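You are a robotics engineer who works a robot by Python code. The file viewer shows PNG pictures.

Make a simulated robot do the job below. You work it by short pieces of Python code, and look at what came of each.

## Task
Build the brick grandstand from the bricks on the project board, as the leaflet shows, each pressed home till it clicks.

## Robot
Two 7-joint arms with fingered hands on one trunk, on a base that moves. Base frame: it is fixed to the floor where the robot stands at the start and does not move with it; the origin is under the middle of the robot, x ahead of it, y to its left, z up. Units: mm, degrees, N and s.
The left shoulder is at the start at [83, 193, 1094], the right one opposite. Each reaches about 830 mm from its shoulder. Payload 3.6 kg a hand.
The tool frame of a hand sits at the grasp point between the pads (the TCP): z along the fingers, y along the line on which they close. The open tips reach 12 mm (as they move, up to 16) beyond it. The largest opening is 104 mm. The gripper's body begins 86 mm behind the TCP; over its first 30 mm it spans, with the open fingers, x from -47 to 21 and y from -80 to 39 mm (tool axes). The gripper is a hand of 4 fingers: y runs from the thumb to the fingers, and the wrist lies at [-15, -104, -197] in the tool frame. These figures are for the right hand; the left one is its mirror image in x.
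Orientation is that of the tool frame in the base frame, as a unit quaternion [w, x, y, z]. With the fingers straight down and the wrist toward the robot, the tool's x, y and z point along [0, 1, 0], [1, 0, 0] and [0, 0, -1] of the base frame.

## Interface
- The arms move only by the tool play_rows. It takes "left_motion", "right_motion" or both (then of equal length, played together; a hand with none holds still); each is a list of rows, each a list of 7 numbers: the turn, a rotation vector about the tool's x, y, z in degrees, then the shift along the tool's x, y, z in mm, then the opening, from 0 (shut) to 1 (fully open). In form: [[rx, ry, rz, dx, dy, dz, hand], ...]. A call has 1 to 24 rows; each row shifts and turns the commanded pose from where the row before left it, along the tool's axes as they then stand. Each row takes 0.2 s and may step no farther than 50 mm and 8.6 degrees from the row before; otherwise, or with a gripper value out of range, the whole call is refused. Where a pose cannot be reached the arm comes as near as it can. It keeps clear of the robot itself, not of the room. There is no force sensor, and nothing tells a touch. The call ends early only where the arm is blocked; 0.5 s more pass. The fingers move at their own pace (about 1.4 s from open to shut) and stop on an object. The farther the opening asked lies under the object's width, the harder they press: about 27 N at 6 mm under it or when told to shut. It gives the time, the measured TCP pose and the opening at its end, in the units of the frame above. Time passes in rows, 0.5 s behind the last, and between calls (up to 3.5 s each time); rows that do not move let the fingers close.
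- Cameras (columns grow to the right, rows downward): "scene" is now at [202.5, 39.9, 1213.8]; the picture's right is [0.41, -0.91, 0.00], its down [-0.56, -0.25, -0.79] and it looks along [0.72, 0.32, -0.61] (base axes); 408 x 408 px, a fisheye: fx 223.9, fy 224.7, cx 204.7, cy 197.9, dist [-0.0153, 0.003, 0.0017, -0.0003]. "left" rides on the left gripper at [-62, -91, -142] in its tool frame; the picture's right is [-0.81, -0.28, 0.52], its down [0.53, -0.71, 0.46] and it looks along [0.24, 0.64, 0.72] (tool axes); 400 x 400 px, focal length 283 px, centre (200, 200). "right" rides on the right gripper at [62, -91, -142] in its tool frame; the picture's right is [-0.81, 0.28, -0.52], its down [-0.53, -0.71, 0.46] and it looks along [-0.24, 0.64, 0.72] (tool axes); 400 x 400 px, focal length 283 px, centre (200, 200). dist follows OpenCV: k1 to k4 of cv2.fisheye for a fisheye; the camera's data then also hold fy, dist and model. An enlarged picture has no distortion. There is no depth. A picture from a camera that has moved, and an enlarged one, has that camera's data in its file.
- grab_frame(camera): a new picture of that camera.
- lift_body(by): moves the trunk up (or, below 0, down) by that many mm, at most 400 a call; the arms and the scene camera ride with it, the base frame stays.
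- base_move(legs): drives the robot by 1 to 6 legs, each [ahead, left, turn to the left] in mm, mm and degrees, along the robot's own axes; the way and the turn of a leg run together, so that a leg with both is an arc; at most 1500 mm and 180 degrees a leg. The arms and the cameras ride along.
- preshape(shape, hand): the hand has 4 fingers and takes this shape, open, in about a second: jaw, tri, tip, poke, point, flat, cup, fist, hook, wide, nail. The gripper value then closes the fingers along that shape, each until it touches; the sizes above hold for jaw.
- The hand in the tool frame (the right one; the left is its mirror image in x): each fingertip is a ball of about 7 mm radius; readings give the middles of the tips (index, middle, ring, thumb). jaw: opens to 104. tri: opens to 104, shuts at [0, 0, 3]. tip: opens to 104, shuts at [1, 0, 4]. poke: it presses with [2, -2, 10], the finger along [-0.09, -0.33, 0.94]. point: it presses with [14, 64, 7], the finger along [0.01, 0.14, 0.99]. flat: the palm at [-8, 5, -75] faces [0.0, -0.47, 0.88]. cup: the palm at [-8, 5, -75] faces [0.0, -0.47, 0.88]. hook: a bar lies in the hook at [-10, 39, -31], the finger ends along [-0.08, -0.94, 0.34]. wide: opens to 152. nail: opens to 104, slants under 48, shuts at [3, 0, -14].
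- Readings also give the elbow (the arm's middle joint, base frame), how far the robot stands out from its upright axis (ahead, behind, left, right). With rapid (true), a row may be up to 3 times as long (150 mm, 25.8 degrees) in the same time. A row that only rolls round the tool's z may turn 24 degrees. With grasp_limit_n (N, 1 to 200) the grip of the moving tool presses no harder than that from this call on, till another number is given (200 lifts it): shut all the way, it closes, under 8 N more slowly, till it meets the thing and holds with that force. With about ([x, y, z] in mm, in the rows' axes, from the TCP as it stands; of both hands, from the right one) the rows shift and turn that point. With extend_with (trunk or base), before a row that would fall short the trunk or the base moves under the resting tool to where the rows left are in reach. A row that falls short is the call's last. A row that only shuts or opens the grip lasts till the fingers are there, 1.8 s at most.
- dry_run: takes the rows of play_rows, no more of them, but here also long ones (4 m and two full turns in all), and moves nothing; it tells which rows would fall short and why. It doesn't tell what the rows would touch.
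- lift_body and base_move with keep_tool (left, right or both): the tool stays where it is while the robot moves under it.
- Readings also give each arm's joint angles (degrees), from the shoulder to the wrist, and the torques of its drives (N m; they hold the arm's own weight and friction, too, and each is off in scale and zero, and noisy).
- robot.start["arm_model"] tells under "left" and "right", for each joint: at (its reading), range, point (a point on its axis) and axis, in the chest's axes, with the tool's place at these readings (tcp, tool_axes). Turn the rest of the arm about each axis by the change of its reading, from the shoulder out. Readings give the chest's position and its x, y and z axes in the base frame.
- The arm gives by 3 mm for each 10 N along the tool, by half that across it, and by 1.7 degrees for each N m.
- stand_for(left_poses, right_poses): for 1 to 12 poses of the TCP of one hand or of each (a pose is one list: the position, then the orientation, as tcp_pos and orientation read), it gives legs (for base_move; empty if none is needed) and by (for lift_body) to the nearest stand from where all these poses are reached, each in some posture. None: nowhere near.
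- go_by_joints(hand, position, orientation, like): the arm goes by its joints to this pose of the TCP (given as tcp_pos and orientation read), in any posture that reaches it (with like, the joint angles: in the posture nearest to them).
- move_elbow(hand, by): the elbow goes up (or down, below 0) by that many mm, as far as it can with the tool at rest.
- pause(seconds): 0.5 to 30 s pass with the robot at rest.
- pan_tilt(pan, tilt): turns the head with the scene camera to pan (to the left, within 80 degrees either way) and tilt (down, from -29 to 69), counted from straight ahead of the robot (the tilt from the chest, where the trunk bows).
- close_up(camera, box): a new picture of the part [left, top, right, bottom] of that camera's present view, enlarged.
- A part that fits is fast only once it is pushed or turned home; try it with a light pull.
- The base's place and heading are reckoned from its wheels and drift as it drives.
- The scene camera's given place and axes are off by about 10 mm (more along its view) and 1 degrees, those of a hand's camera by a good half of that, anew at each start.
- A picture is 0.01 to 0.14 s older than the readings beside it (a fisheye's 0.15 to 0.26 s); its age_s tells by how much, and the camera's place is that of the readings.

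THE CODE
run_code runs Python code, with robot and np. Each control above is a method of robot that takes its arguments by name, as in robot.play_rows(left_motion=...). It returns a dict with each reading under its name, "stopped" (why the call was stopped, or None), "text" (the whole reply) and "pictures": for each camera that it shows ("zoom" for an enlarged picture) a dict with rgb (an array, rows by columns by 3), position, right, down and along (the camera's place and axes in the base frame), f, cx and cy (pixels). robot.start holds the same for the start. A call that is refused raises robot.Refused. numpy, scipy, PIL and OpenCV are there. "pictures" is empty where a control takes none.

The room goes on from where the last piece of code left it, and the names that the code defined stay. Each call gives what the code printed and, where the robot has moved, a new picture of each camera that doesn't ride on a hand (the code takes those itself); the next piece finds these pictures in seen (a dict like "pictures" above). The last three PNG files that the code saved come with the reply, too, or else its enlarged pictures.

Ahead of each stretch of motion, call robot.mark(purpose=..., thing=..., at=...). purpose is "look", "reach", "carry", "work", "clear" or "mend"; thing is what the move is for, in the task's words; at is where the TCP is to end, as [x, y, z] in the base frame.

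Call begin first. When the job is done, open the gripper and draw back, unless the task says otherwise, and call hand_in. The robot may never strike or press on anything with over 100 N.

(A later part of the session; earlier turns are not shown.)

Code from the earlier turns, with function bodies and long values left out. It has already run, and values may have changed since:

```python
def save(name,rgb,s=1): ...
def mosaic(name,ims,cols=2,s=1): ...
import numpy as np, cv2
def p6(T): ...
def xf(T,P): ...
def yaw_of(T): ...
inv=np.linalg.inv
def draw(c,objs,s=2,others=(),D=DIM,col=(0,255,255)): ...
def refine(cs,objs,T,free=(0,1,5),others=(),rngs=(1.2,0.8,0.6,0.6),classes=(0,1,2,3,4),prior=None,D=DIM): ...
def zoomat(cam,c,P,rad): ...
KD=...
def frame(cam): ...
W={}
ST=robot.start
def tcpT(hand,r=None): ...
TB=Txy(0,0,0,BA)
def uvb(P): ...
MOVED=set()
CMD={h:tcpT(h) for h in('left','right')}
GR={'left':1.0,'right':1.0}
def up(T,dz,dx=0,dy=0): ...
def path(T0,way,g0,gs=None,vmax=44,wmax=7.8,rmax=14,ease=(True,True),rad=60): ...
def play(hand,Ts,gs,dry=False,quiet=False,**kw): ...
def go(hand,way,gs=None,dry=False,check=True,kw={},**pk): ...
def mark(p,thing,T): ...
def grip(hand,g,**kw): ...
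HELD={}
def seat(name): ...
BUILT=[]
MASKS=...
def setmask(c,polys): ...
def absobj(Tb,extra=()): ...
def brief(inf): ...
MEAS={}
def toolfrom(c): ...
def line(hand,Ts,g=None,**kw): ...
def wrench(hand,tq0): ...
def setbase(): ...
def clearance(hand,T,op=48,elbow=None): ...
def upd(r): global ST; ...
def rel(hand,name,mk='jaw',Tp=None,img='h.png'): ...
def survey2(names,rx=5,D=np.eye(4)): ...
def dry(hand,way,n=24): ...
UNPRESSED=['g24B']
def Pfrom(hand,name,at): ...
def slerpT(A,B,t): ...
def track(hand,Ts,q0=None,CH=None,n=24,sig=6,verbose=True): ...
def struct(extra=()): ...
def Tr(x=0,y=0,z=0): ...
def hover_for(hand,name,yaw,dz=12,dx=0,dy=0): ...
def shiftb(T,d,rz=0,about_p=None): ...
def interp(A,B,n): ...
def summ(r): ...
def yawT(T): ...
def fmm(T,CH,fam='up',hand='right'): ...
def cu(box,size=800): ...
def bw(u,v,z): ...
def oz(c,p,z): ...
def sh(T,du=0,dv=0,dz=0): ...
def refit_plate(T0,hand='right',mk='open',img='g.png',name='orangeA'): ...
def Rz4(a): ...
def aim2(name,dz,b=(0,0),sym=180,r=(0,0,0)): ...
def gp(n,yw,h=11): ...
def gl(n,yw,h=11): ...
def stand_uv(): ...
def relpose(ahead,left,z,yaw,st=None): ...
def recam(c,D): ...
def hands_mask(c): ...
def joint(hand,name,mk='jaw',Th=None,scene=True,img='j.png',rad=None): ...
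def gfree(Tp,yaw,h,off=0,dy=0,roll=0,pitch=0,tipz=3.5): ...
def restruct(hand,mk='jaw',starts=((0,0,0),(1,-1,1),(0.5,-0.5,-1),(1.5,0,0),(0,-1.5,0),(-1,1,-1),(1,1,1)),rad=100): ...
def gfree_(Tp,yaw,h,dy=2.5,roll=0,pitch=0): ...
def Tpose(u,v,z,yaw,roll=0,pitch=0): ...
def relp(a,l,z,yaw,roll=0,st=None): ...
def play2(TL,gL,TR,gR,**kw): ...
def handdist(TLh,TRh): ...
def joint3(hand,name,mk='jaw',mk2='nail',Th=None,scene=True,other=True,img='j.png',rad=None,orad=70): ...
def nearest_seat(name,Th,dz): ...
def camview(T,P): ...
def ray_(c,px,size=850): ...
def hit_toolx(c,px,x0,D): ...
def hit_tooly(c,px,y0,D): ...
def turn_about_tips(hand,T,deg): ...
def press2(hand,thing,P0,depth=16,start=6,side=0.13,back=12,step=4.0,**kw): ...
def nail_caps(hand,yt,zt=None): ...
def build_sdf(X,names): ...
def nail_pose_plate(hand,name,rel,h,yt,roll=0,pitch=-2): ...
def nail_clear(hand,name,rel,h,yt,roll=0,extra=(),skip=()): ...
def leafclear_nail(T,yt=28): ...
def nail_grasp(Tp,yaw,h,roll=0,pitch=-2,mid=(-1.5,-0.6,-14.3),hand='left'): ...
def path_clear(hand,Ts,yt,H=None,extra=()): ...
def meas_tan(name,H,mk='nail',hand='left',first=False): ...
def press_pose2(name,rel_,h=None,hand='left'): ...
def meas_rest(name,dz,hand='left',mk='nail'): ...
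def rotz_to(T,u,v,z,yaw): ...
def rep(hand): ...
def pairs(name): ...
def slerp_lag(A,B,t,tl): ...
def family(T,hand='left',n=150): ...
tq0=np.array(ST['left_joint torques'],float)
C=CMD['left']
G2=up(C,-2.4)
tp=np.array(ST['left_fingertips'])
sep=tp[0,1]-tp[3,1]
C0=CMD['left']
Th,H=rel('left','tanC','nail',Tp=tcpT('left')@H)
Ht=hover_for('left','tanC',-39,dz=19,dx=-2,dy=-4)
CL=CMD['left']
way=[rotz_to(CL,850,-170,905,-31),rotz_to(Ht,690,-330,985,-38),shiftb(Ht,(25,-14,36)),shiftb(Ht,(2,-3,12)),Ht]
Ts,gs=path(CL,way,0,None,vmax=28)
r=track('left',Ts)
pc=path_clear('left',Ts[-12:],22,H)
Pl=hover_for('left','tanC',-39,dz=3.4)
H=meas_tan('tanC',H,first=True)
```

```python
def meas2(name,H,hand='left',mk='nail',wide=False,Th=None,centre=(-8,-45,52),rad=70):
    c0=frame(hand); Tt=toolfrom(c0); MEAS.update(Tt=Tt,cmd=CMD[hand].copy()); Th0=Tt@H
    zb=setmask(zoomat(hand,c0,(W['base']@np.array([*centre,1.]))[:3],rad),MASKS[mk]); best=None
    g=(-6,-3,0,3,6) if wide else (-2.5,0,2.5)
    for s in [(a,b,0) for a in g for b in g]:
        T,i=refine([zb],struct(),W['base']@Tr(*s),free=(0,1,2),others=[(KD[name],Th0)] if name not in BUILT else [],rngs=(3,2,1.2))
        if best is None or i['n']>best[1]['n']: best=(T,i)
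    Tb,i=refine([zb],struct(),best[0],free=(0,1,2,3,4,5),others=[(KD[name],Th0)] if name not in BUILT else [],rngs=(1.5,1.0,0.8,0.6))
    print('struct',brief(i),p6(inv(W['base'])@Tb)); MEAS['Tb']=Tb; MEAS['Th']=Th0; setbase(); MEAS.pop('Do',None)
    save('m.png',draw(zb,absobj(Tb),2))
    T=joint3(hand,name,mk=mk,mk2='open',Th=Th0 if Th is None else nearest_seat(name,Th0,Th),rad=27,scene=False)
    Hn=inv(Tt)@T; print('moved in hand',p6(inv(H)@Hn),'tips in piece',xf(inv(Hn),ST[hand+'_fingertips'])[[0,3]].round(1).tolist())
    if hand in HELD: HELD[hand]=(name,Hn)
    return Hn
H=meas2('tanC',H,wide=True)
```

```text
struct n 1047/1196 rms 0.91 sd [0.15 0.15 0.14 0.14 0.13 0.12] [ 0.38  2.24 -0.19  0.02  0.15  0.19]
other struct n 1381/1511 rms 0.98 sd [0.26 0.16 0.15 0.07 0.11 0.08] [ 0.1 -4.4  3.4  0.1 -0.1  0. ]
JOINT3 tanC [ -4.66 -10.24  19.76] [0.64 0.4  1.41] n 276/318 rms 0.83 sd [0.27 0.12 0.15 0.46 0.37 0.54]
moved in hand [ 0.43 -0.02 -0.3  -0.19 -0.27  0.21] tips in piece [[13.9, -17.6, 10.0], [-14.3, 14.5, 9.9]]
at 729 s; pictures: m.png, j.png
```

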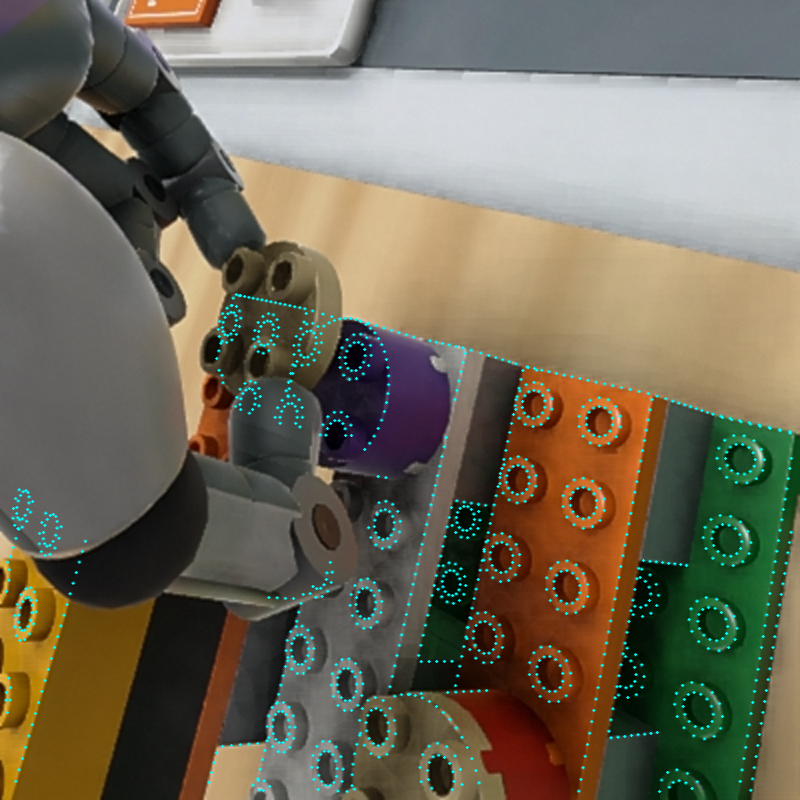

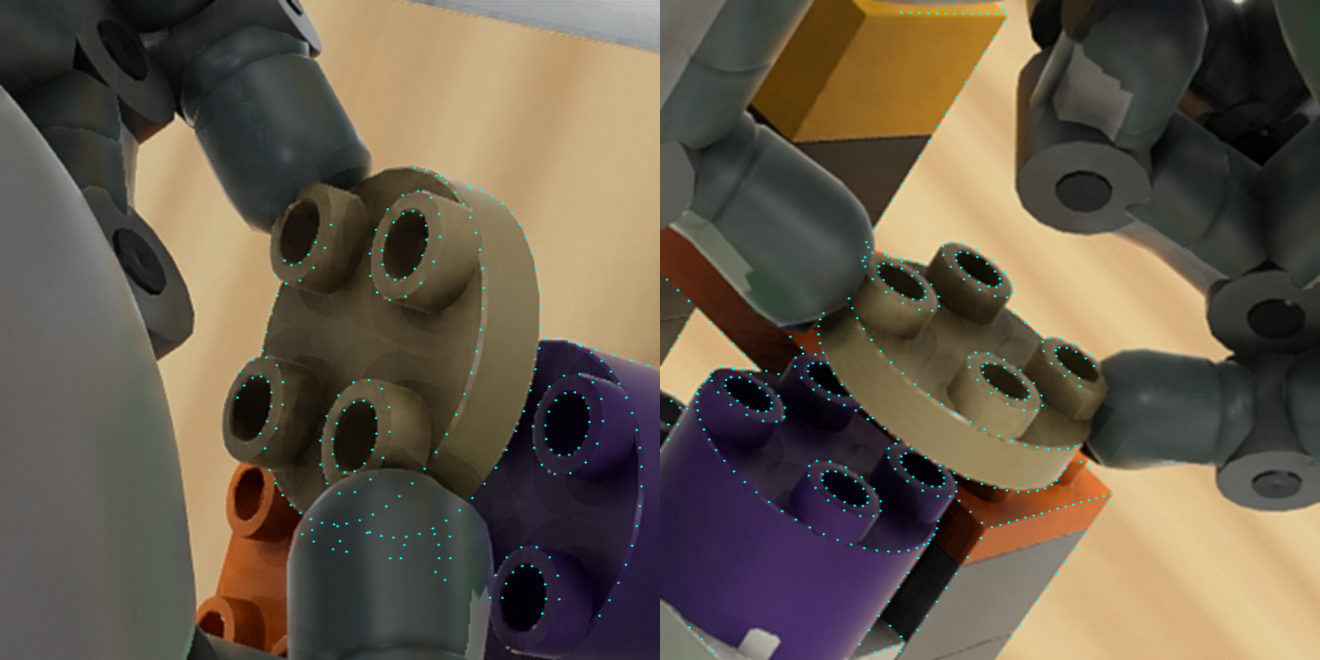

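```python
A=aim2('tanC',6.5,b=(0,0),sym=90); print(path_clear('left',[A,up(A,-3)],21,H))
mark('carry','tan round plate',A)
line('left',[slerpT(CMD['left'],A,t) for t in (.25,.55,.8,.95,1)])
H=meas2('tanC',H)
```

```text
['5 thumb0/purple p3', '2 thumb0/purple p0']
left t 729.8 uv [ 576.2 -339.2  932.1] meas-cmd(tool) [ 1.7   2.12 -1.35  0.34 -0.11 -0.12] w 27.7 q [112.2, -5.1, -94.1, 85.1, 41.9, -94.6, 74.2] elb [ 585.  -37. 1142.]
struct n 1001/1143 rms 0.97 sd [0.14 0.15 0.15 0.15 0.13 0.12] [ 1.64 -1.28  2.41  0.21  0.1  -0.04]
other struct n 1320/1535 rms 0.98 sd [0.28 0.18 0.15 0.08 0.11 0.08] [-1.6 -3.3  1.  -0.1 -0.1  0.1]
JOINT3 tanC [ 0.3  -0.54  7.47] [ 0.06 -0.19 -0.23] n 279/324 rms 0.69 sd [0.25 0.11 0.14 0.42 0.36 0.51]
moved in hand [ 0.08 -0.04 -0.01 -0.04 -0.25 -0.04] tips in piece [[13.9, -17.6, 9.9], [-14.4, 14.5, 10.0]]
at 730 s; pictures: scene, m.png, j.png
```

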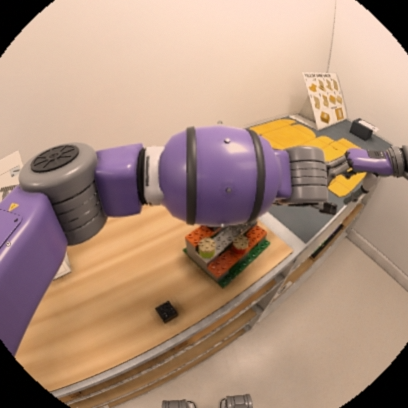

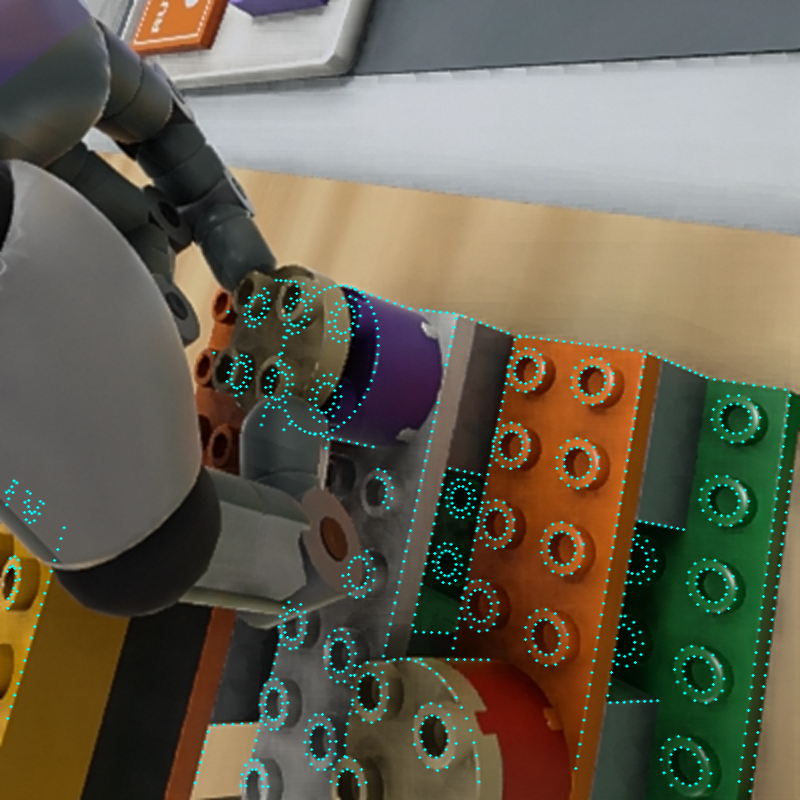

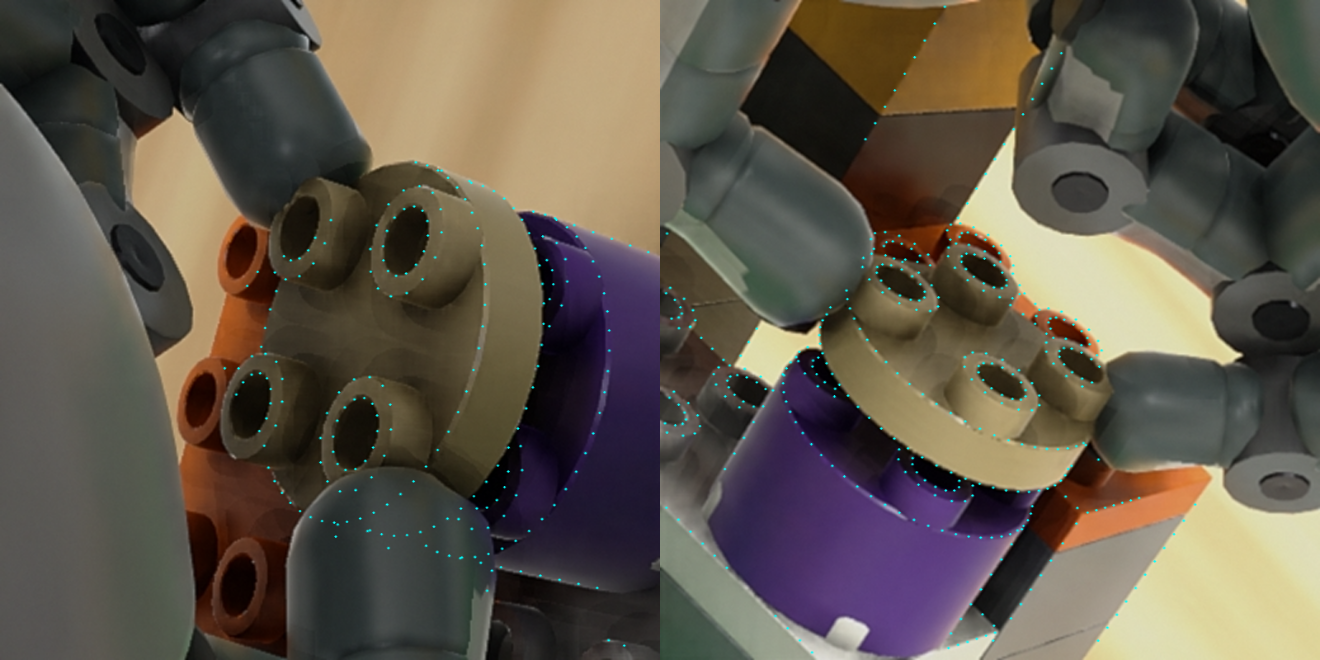

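```python
A=aim2('tanC',3.6,b=(0,0),sym=90)
mark('carry','tan round plate',A)
line('left',[up(A,1.5),A])
H=meas2('tanC',H,Th=3.5)
```

```text
left t 730.6 uv [ 574.5 -338.1  927.9] meas-cmd(tool) [ 1.21  0.8  -1.27  0.12 -0.28  0.13] w 27.7 q [111.6, -4.8, -94.2, 85.6, 41.4, -94.2, 74.8] elb [ 584.  -39. 1139.]
struct n 943/1094 rms 0.98 sd [0.15 0.14 0.14 0.14 0.13 0.12] [-1.85  0.58 -0.75  0.12  0.08 -0.06]
other struct n 1306/1528 rms 1.00 sd [0.28 0.18 0.16 0.08 0.11 0.08] [ 0.1 -3.5  1.7  0.  -0.1 -0.1]
JOINT3 tanC [0.3  0.11 3.62] [-0.44  0.12  0.06] n 263/308 rms 0.79 sd [0.26 0.11 0.14 0.43 0.37 0.5 ]
moved in hand [-0.09 -0.12  0.11 -0.12 -0.1   0.12] tips in piece [[13.9, -17.5, 9.8], [-16.6, 14.7, 10.6]]
at 731 s; pictures: scene, m.png, j.png
```

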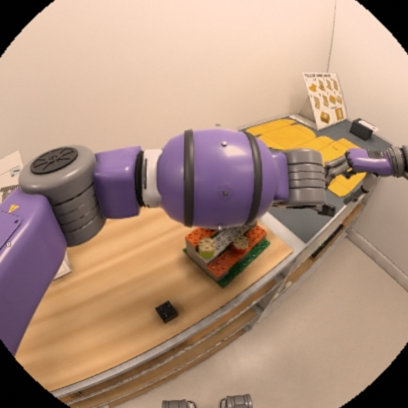

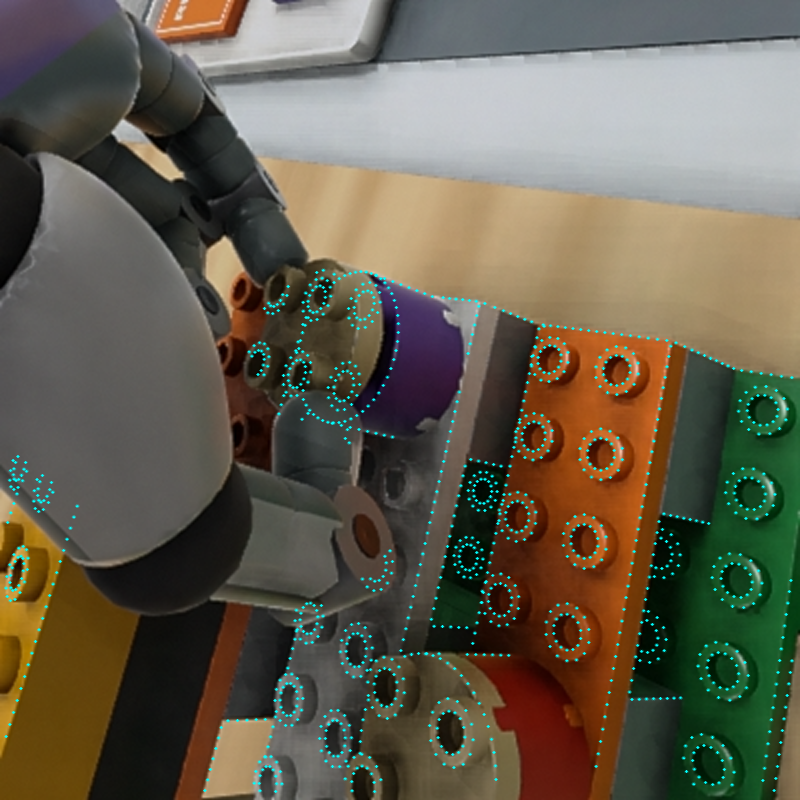

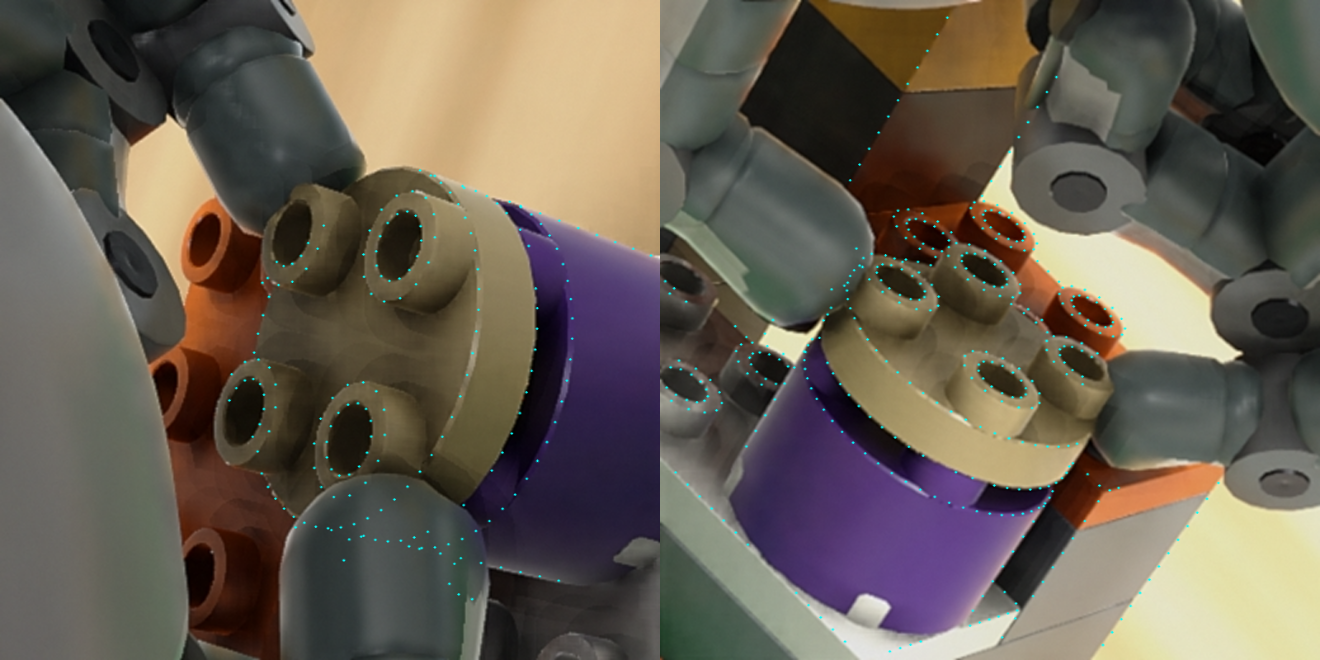

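```python
A=shiftb(CMD['left'],(-0.15,-0.05,-0.8)); mark('work','tan round plate',A)
line('left',[A],quiet=True)
mark('clear','tan round plate',up(A,17))
grip('left',0.35); HELD.pop('left')
H=meas2('tanC',H,Th=3.4); W['tanC']=MEAS['Th']; BUILT.append('tanC'); UNPRESSED.append('tanC')
d=(inv(MEAS['Tb'])@W['tanC'])[:3,3]-seat('tanC')[:3,3]; assert np.hypot(d[0],d[1])<0.7 and d[2]<4.0, d
CMD['left']=MEAS['Tt'].copy(); CL=CMD['left']
Pt=press_pose2('tanC',-88); Hh=shiftb(Pt,(-2,-1,15)); U=shiftb(CL,(-0.5,-0.5,18))
Ts=[up(CL,6),U]+[shiftb(slerp_lag(U,Hh,t,t**1.3),(-2*np.sin(np.pi*t),0,3*np.sin(np.pi*t))) for t in (0.1,0.24,0.39,0.54,0.69,0.83,0.94,1.0)]
yts=[26,26,22,16,10,8,8,8,8,8]
pc=[path_clear('left',[T],y)[0] for T,y in zip(Ts,yts)]; print(pc, summ(track('left',Ts,verbose=False)),path_clear('left',[up(Pt,-3)],8))
assert min(float(s.split()[0]) for s in pc[1:])>8
mark('reach','tan round plate',Hh)
play('left',Ts,[0.35,0.35]+[0.02]*8,grasp_limit_n=20)
print(ST['left_fingertips'])
T=meas_rest('tanC',3.3)
```

```text
grip 35.4 [[-1.8, 24.8, -13.2], [8.9, -4.0, -48.4], [23.9, -6.7, -56.0], [-1.0, -26.9, -14.4]] None
struct n 933/1087 rms 1.00 sd [0.15 0.15 0.16 0.16 0.14 0.13] [ 0.06 -0.14  1.89 -0.    0.12 -0.03]
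other struct n 1274/1519 rms 1.01 sd [0.27 0.18 0.16 0.08 0.11 0.08] [-0.1 -3.4 -0.1  0.1 -0.1 -0.1]
JOINT3 tanC [0.27 0.14 3.3 ] [0.44 0.   0.2 ] n 286/313 rms 0.78 sd [0.26 0.12 0.15 0.41 0.35 0.54]
moved in hand [ 0.54  0.69  1.14  0.84 -0.09  0.08] tips in piece [[16.8, -21.2, 9.6], [-17.7, 17.3, 7.5]]
['3 thumb0/tanC', '13 thumb0/tanC', '13 thumb0/tanC', '14 thumb0/tanC', '16 thumb0/tanC', '16 thumb0/tanC', '16 thumb0/tanC', '12 thumb0/yellow', '9 thumb0/yellow', '7 thumb1/yellow'] m 18 step 7 err 0.0 ['-3 thumb0/tanC']
Traceback (most recent call last):
  File "code515", line 12, in <module>
    assert min(float(s.split()[0]) for s in pc[1:])>8
           ^^^^^^^^^^^^^^^^^^^^^^^^^^^^^^^^^^^^^^^^^^
AssertionError
at 732 s; pictures: scene, m.png, j.png
```

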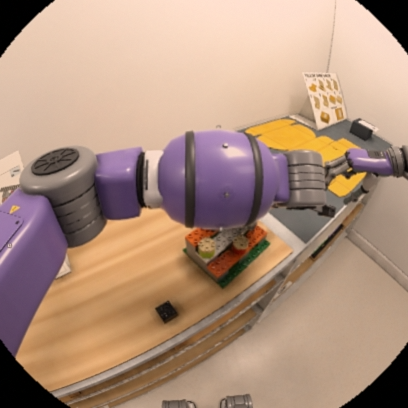

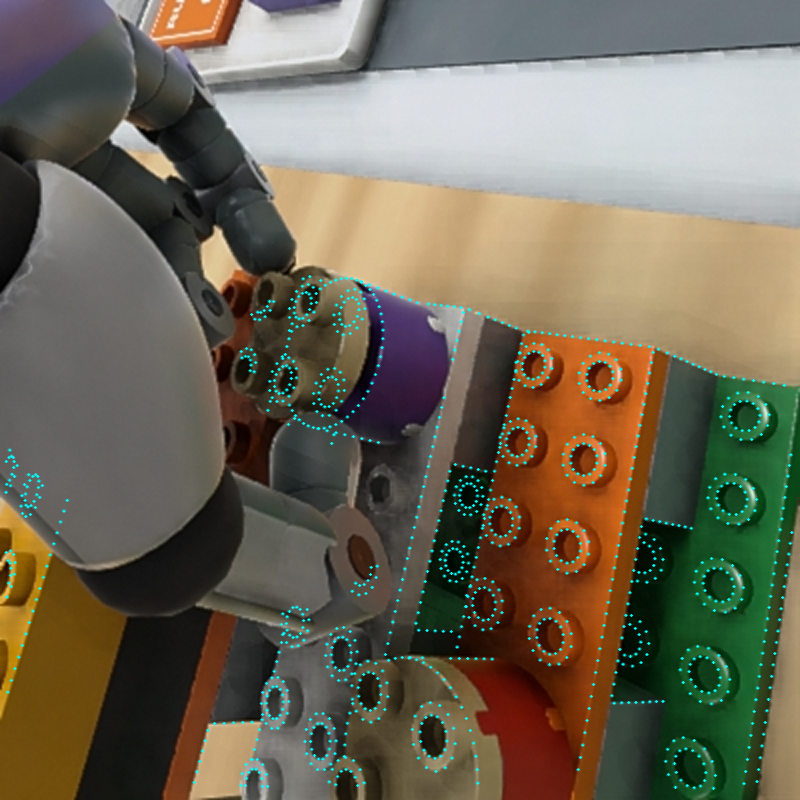

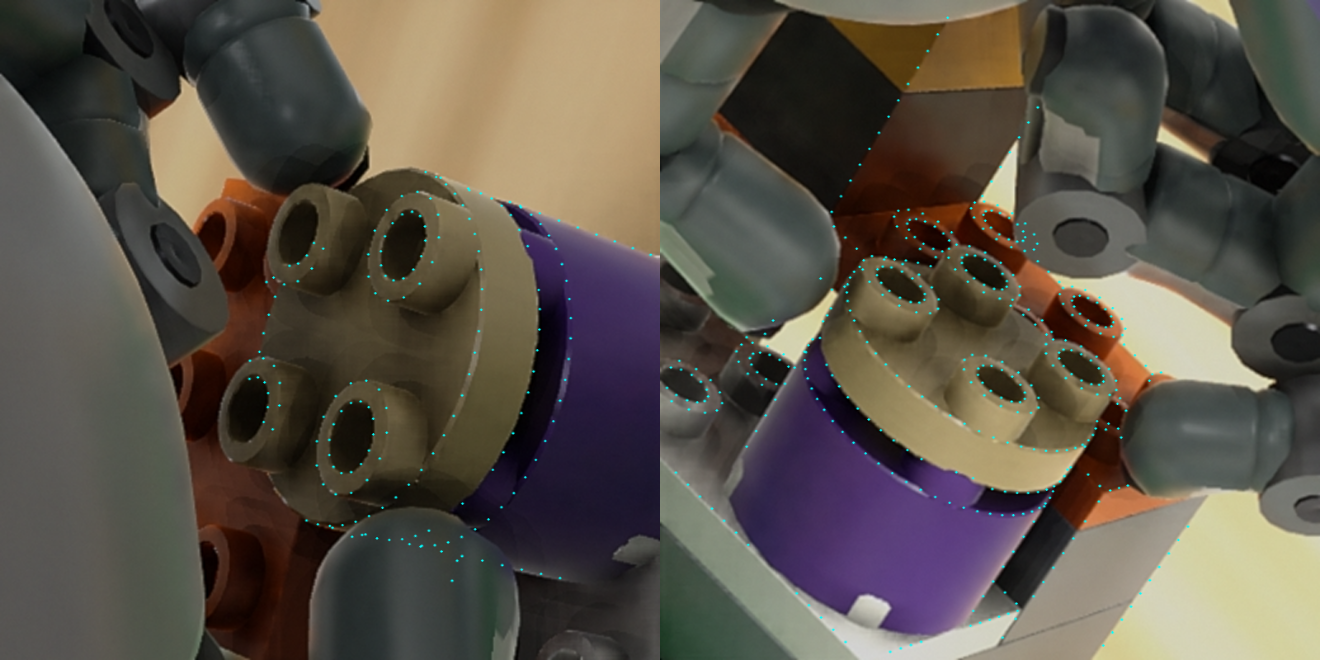

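```python
Hh=shiftb(Pt,(-3,-3,15))
Ts=[up(CL,6),U]+[shiftb(slerp_lag(U,Hh,t,t**1.3),(-2*np.sin(np.pi*t),0,3*np.sin(np.pi*t))) for t in (0.1,0.24,0.39,0.54,0.69,0.83,0.94,1.0)]
mark('reach','tan round plate',Hh)
play('left',Ts,[0.35,0.35]+[0.02]*8,grasp_limit_n=20)
print(ST['left_fingertips'])
H=meas2('tanC',inv(tcpT('left'))@W['tanC'],Th=3.3,wide=True)
print('tips',xf(inv(MEAS['Tb']@seat('tanC'))@MEAS['Tt'],ST['left_fingertips']).round(1)[[0,3]].tolist())
MEAS.pop('Ds',None); T=joint3('left','tanC',mk='nail',mk2='open',rad=30)
```

```text
left t 734.8 uv [ 571.3 -345.3  945.7] meas-cmd(tool) [ 3.44  0.65  1.81 -0.14  0.09 -0.27] w 1.8 q [110.7, 13.5, -86.6, 92.4, 62.7, -58.0, 33.2] elb [ 639.   48. 1134.]
[[-4.2, 6.0, -14.0], [8.9, -4.0, -48.4], [23.9, -6.7, -56.0], [-2.2, -8.3, -16.7]]
struct n 1260/1465 rms 0.88 sd [0.08 0.1  0.14 0.08 0.09 0.07] [ 1.58 -1.37 -2.96 -0.03 -0.07 -0.04]
other struct n 1381/1513 rms 0.95 sd [0.27 0.17 0.15 0.08 0.11 0.07] [-1.4 -1.9  2.6  0.2 -0.  -0. ]
JOINT3 tanC [ 0.09 -0.04  3.53] [ 0.08 -0.94 -0.05] n 284/340 rms 0.95 sd [0.12 0.11 0.08 0.44 0.43 0.49]
moved in hand [ 3.13 -2.04 -2.74 -0.38 -0.99 -0.28] tips in piece [[-3.7, -9.0, 29.7], [-2.3, 5.5, 31.8]]
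tips [[-4.1, -9.1, 33.2], [-2.7, 5.4, 35.3]]
scene struct n 4601/4924 rms 0.74 sd [0.06 0.1  0.13 0.04 0.05 0.03] [-1.5  0.6  3.7  0.1  0.1  0.1]
other struct n 1364/1498 rms 0.95 sd [0.27 0.17 0.15 0.08 0.11 0.07] [-1.4 -1.9  2.6  0.2 -0.  -0. ]
JOINT3 tanC [ 0.08 -0.04  3.52] [ 0.23 -0.94 -0.07] n 363/438 rms 0.90 sd [0.11 0.11 0.08 0.44 0.43 0.48]
at 735 s; pictures: scene, m.png, j.png
```

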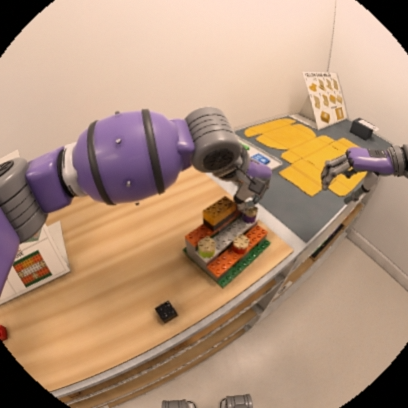

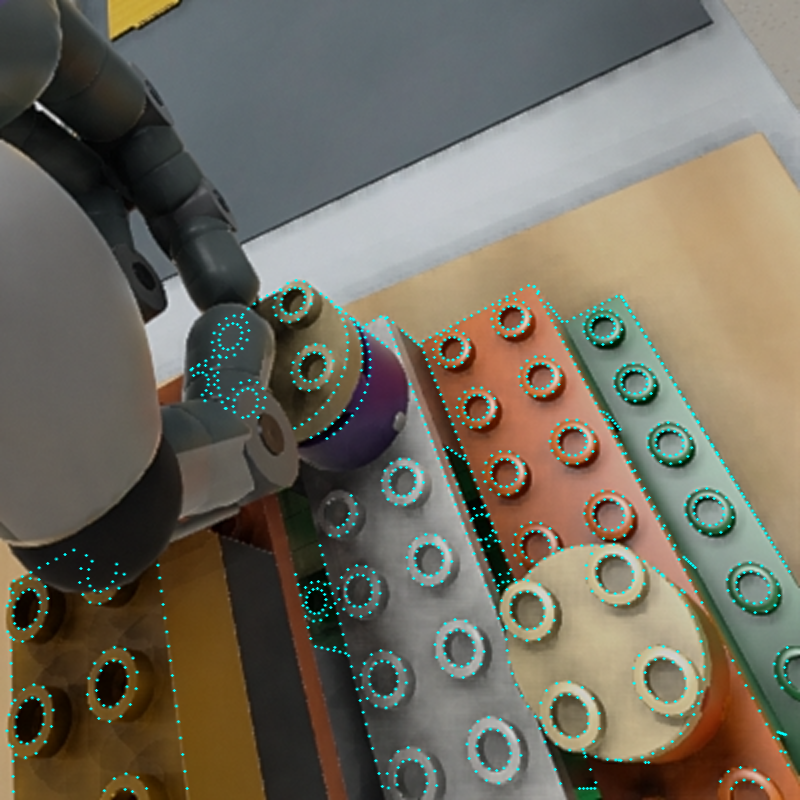

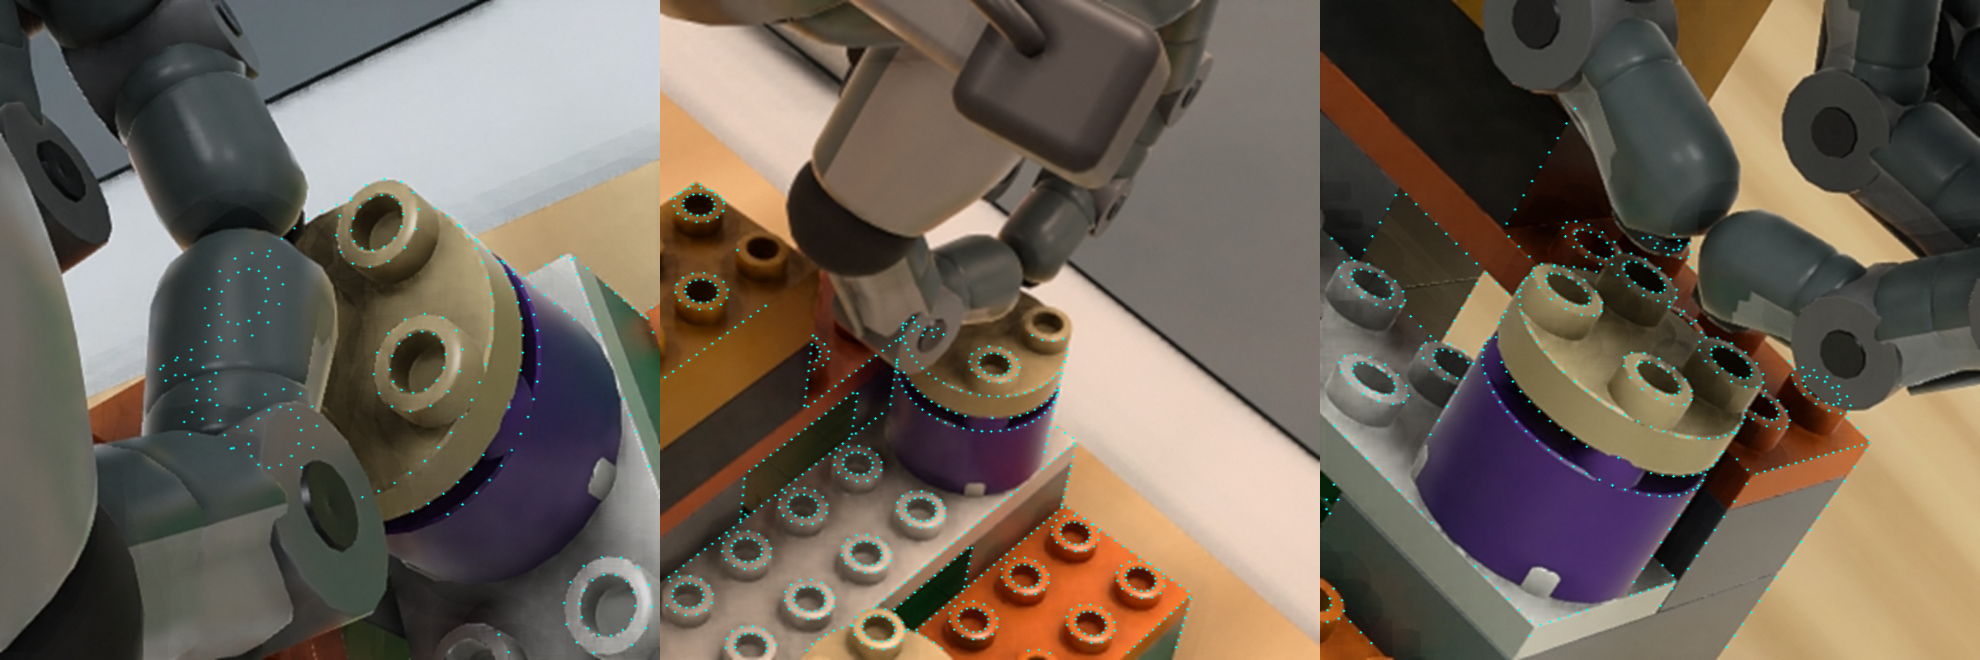

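```python
P=Pfrom('left','tanC',(-0.3,0))
press2('left','tan round plate',P,depth=16,start=6.5,back=14,grasp_limit_n=1)
UNPRESSED.remove('tanC')
H=meas2('tanC',inv(tcpT('left'))@W['base']@seat('tanC'),Th=0.3)
MEAS.pop('Ds',None); T=joint3('left','tanC',mk='nail',mk2='open',rad=30)
```

```text
left t 736.5 uv [ 572.9 -343.   930.5] meas-cmd(tool) [  2.08   3.04 -14.73  -1.14   0.33  -0.15] w 7.6 q [108.4, 14.3, -87.1, 92.7, 59.8, -56.1, 33.5] elb [ 640.   54. 1120.]
force(tool) [  1.3   2.7 -21.2] tips [[-3.0, 7.8, -16.7], [-2.0, -8.6, -17.8]] None
struct n 1209/1410 rms 0.86 sd [0.08 0.1  0.15 0.08 0.09 0.07] [-0.91  0.43  0.76 -0.06 -0.13 -0.08]
other struct n 1361/1493 rms 0.95 sd [0.27 0.17 0.15 0.08 0.11 0.07] [-0.2 -1.8  2.6  0.2 -0.1  0.1]
JOINT3 tanC [ 0.06 -0.02  0.02] [-0.09 -0.41 -0.13] n 255/313 rms 0.94 sd [0.12 0.11 0.08 0.45 0.43 0.47]
moved in hand [ 1.52  0.12 -0.53 -0.02 -0.33 -0.15] tips in piece [[-0.5, -9.9, 31.5], [-0.1, 7.0, 32.5]]
scene struct n 4575/4863 rms 0.74 sd [0.06 0.1  0.14 0.04 0.05 0.03] [-0.5 -0.   2.9  0.2  0.2  0.2]
other struct n 1365/1475 rms 0.94 sd [0.27 0.17 0.15 0.08 0.11 0.08] [-0.2 -1.9  2.6  0.2 -0.1  0.1]
JOINT3 tanC [0.02 0.01 0.02] [-0.02 -0.38  0.03] n 309/389 rms 0.98 sd [0.12 0.12 0.08 0.45 0.44 0.47]
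at 738 s; pictures: scene, p.png, m.png, j.png
```

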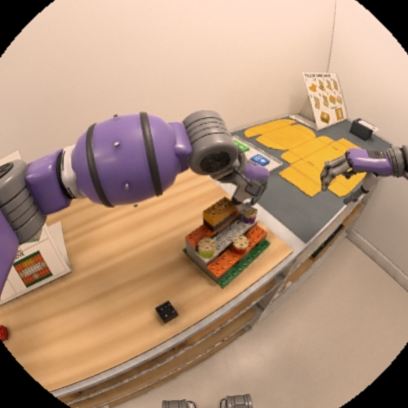

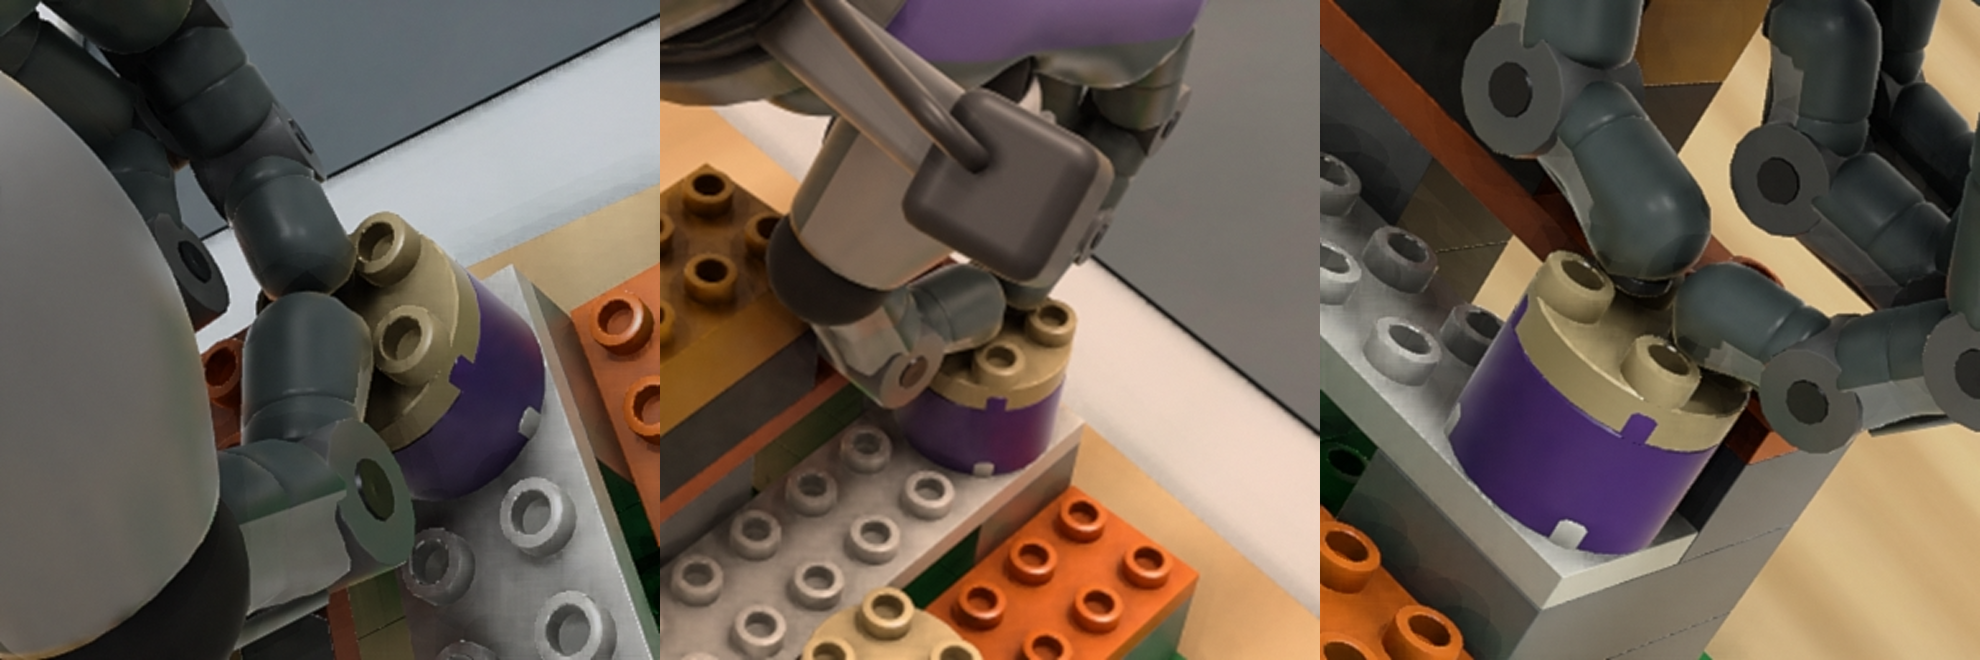

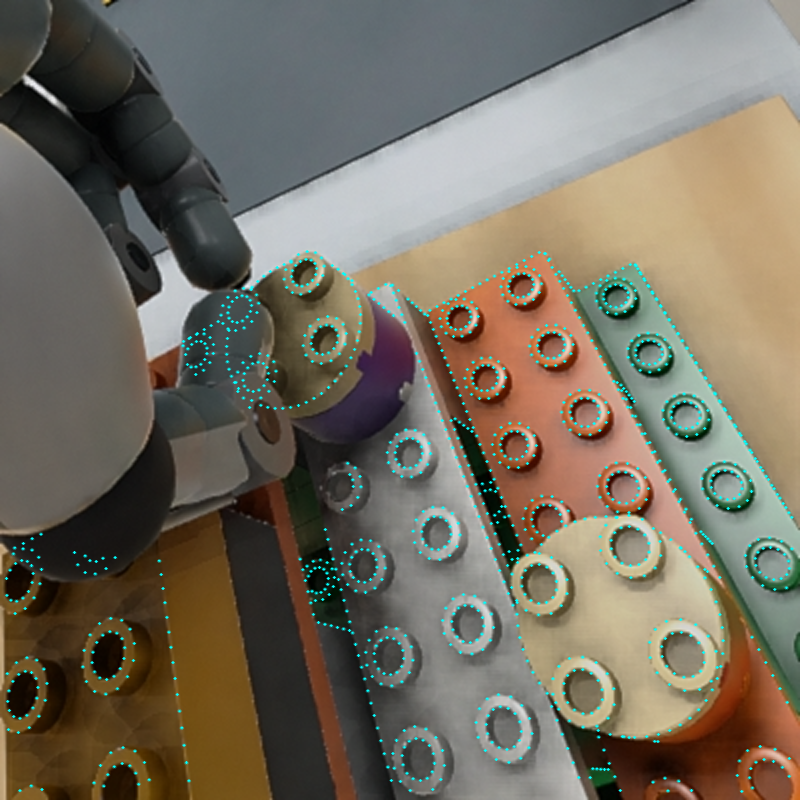

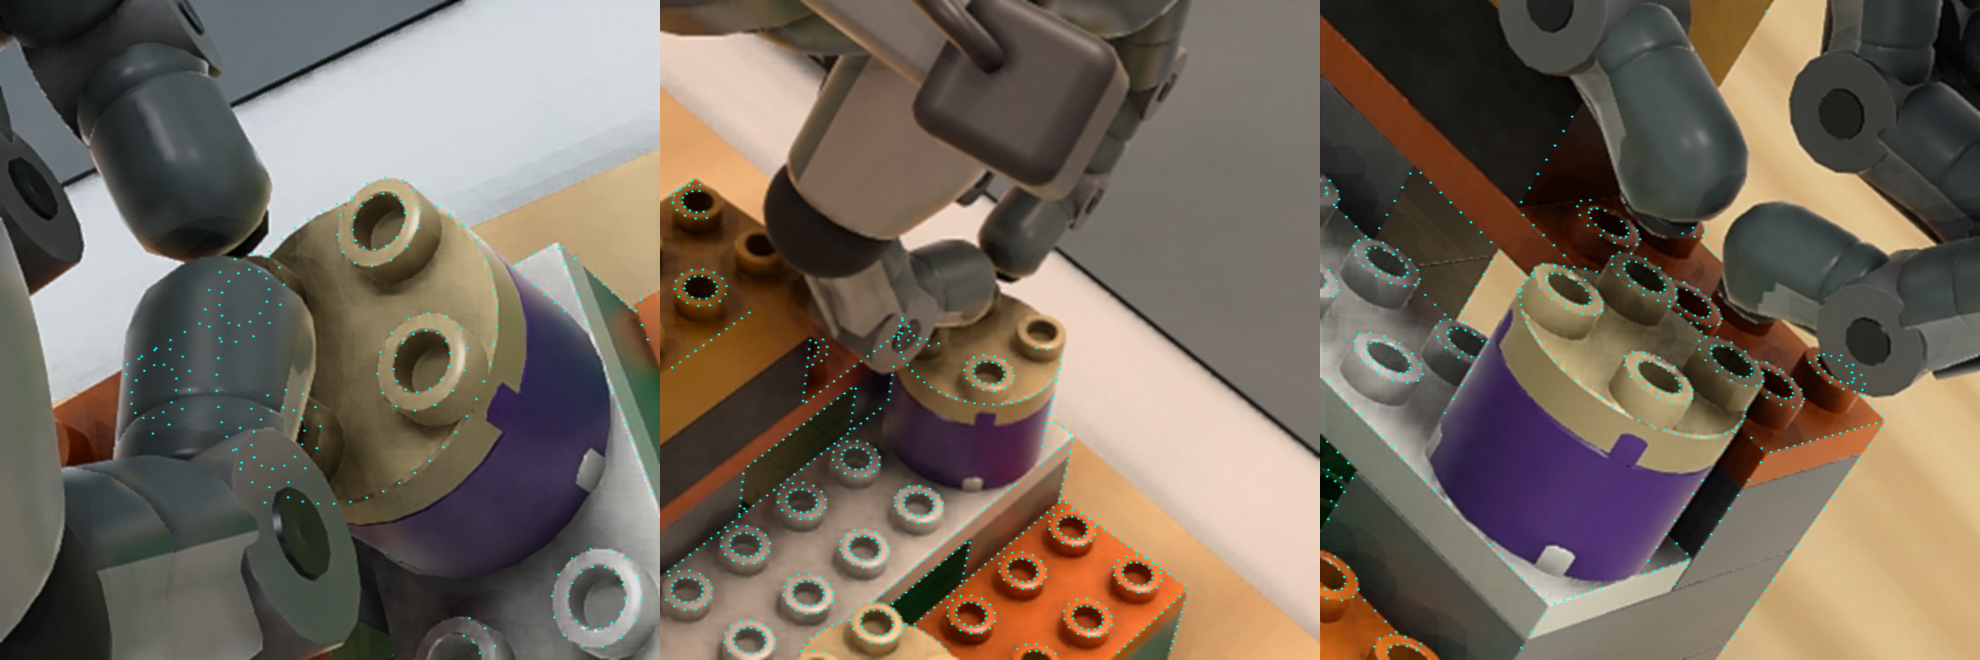

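```python
W['tanC']=W['base']@seat('tanC')
CMD['left']=tcpT('left'); CMD['right']=tcpT('right'); CL=CMD['left']; CR=CMD['right']
Lw=Tpose(670,-70,1030,-140,0,0)
TL,gL=path(CL,[shiftb(CL,(-4,0,55)),Tpose(610,-220,1040,-110),Lw],0.02,[0.02,0.6,1.0])
Rw=sh(CR,-40,-25,25)
TR,gR=path(CR,[Rw],GR['right'],[1.0],vmax=12)
print(len(TL),len(TR),summ(track('left',TL,verbose=False)),summ(track('right',TR,verbose=False)),path_clear('left',TL[:6],12),clearance('left',Lw,op=104))
mark('clear','brick grandstand',Lw)
play2(TL,gL,TR,gR,grasp_limit_n=20)
print(ST['left_grip_width'],ST['right_grip_width'])
ims=[]
for cm in ('scene','left','right'):
    c=frame(cm); ims.append(cv2.resize(zoomat(cm,c,(W['base']@np.array([0,0,52,1.]))[:3],112)['rgb'],(660,660),interpolation=cv2.INTER_CUBIC))
mosaic('f.png',ims,3,1.0)
```

```text
12 8 m 29 step 13 err 0.0 m 29 step 1 err 0.0 ['8 thumb0/yellow', '29 thumb0/yellow', '42 thumb0/yellow', '54 index0/yellow', '64 index0/yellow', '71 index0/yellow'] {'panel': (112, 'thumb'), 'strut': (185, 'thumb'), 'wall': (227, 'wrist')}
left [ 672.2  -70.5 1030.8] meas-cmd [ 1.79 -1.37 -0.8   0.06  0.22  0.15] [108.9, 49.3, -67.0, 93.6, 118.5, -89.9, -61.9]
right [ 409.6 -514.2 1022.7] meas-cmd [ 1.48  1.26  2.05 -0.    0.    0.  ] [60.9, 84.9, -28.5, 90.7, 136.3, -66.2, -66.7]
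None
95.1 101.9
at 743 s; pictures: scene, f.png
```

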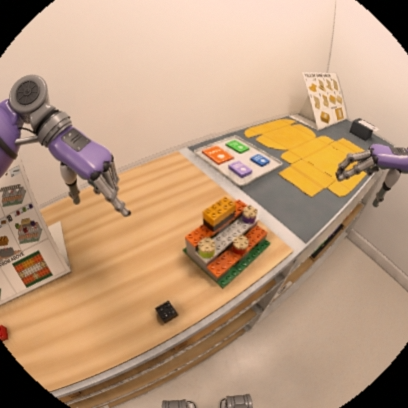

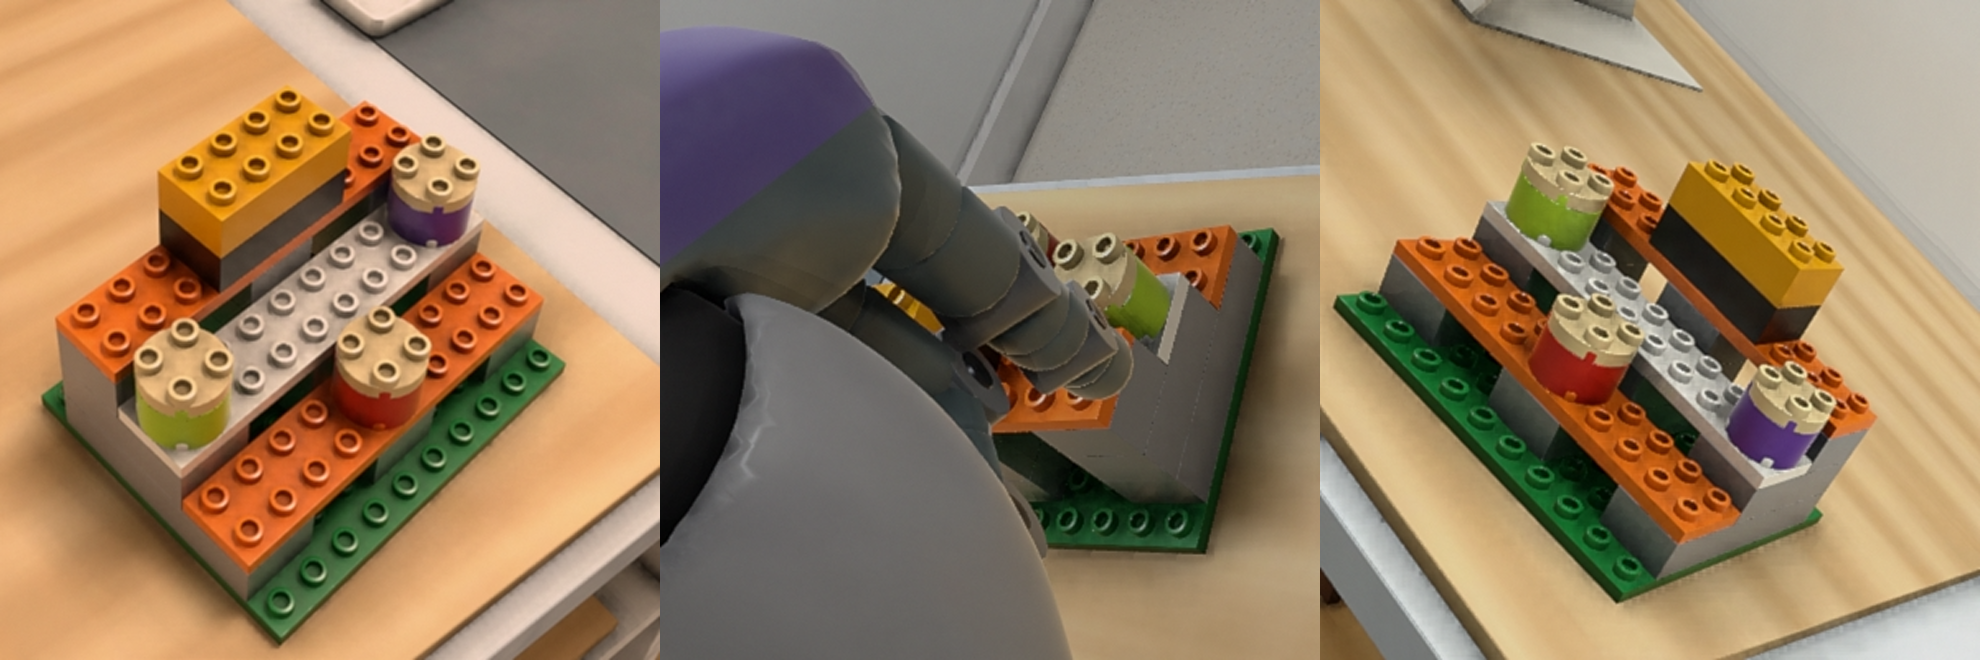

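```python
s0=frame('scene'); r0=frame('right'); Wb=W['base']
def fitall(cam,c0,pts,rad,mask):
    zs=[mask(zoomat(cam,c0,(Wb@np.array([*p,1.]))[:3],rad)) for p in pts]; best=None
    for s in [(a,b,c) for a in(-3,0,3) for b in (-3,0,3) for c in (0,3)]:
        T,i=refine(zs[:1],struct(),Wb@Tr(*s),free=(0,1,2),rngs=(3,2,1.2))
        if best is None or i['n']>best[1]['n']: best=(T,i)
    T,i=refine(zs,struct(),best[0],free=range(6),rngs=(2,1.5,1.0,0.8,0.6)); print(cam,brief(i)); return zs,T
pts=[(0,0,50),(0,45,50),(0,-45,50),(25,0,85),(-35,0,35)]
zs,Ts_=fitall('scene',s0,pts,68,hands_mask); zr,Tr_=fitall('right',r0,pts,68,lambda z:setmask(z,MASKS['open']))
cams=zs+[recam(z,Ts_@inv(Tr_)) for z in zr]
ob=absobj(Ts_); nm=['base']+BUILT
for n in BUILT:
    oth=[o for o,m in zip(ob,nm) if m!=n]
    try:
        T,i=refine(cams,KD[n],Ts_@seat(n),free=(0,1,2),others=oth,rngs=(2,1.2,0.8,0.6))
        print('%-8s'%n,((inv(Ts_)@T)[:3,3]-seat(n)[:3,3]).round(2),'n',i['n'],'/',i['tot'])
    except Exception as e: print(n,'hidden',e)
T0=Ts_.copy(); d=np.array(zs[0]['along']); T0[:3,3]+=d*((858.7-T0[2,3])/d[2]); print('base uv',uvb(T0[:3,3])[0].round(1),round(yaw_of(inv(TB)@T0),1),'moved',round(float(np.hypot(*(uvb(T0[:3,3])[0][:2]-[545,-304])))))
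out=survey2(['black22'],rx=8)
ims=[cv2.resize(zoomat(cm,c,(Wb@np.array([*p,1.]))[:3],58)['rgb'],(660,660),interpolation=cv2.INTER_CUBIC) for cm,c,p in (('scene',s0,(0,72,38)),('scene',s0,(10,0,70)),('scene',s0,(-35,-35,30)),('right',r0,(0,-72,38)),('right',r0,(20,0,75)),('right',r0,(-40,30,28)))]
mosaic('f.png',ims,3,1.0)
```

```text
scene n 9160/9682 rms 0.74 sd [0.04 0.07 0.09 0.03 0.03 0.02]
right n 9361/10217 rms 0.99 sd [0.1  0.07 0.05 0.02 0.03 0.03]
g26A hidden need at least one array to concatenate
g26B hidden need at least one array to concatenate
g26C hidden need at least one array to concatenate
orangeB  [-0.01 -0.01  0.04] n 3860 / 3985
g24B hidden need at least one array to concatenate
g24A hidden need at least one array to concatenate
g24C hidden need at least one array to concatenate
white    [-0.03  0.02  0.04] n 4295 / 4419
g22B hidden need at least one array to concatenate
g22C hidden need at least one array to concatenate
g22A hidden need at least one array to concatenate
orangeA  [ 0.03  0.05 -0.04] n 2034 / 2209
black hidden need at least one array to concatenate
yellow   [ 0.02 -0.   -0.1 ] n 1745 / 1917
lime hidden need at least one array to concatenate
redR hidden need at least one array to concatenate
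purple hidden need at least one array to concatenate
tanA     [-0.03 -0.03  0.04] n 1445 / 1570
tanB     [ 0.03 -0.07  0.01] n 986 / 1054
tanC     [0.   0.01 0.02] n 891 / 977
base uv [ 563.3 -279.4  858.7] 6.1 moved 31
black22 0.54 n 226/234 rms 0.88 sd [0.08 0.07 0.31] [-1.37 -0.55 -0.28]
at 756 s; pictures: f.png
```

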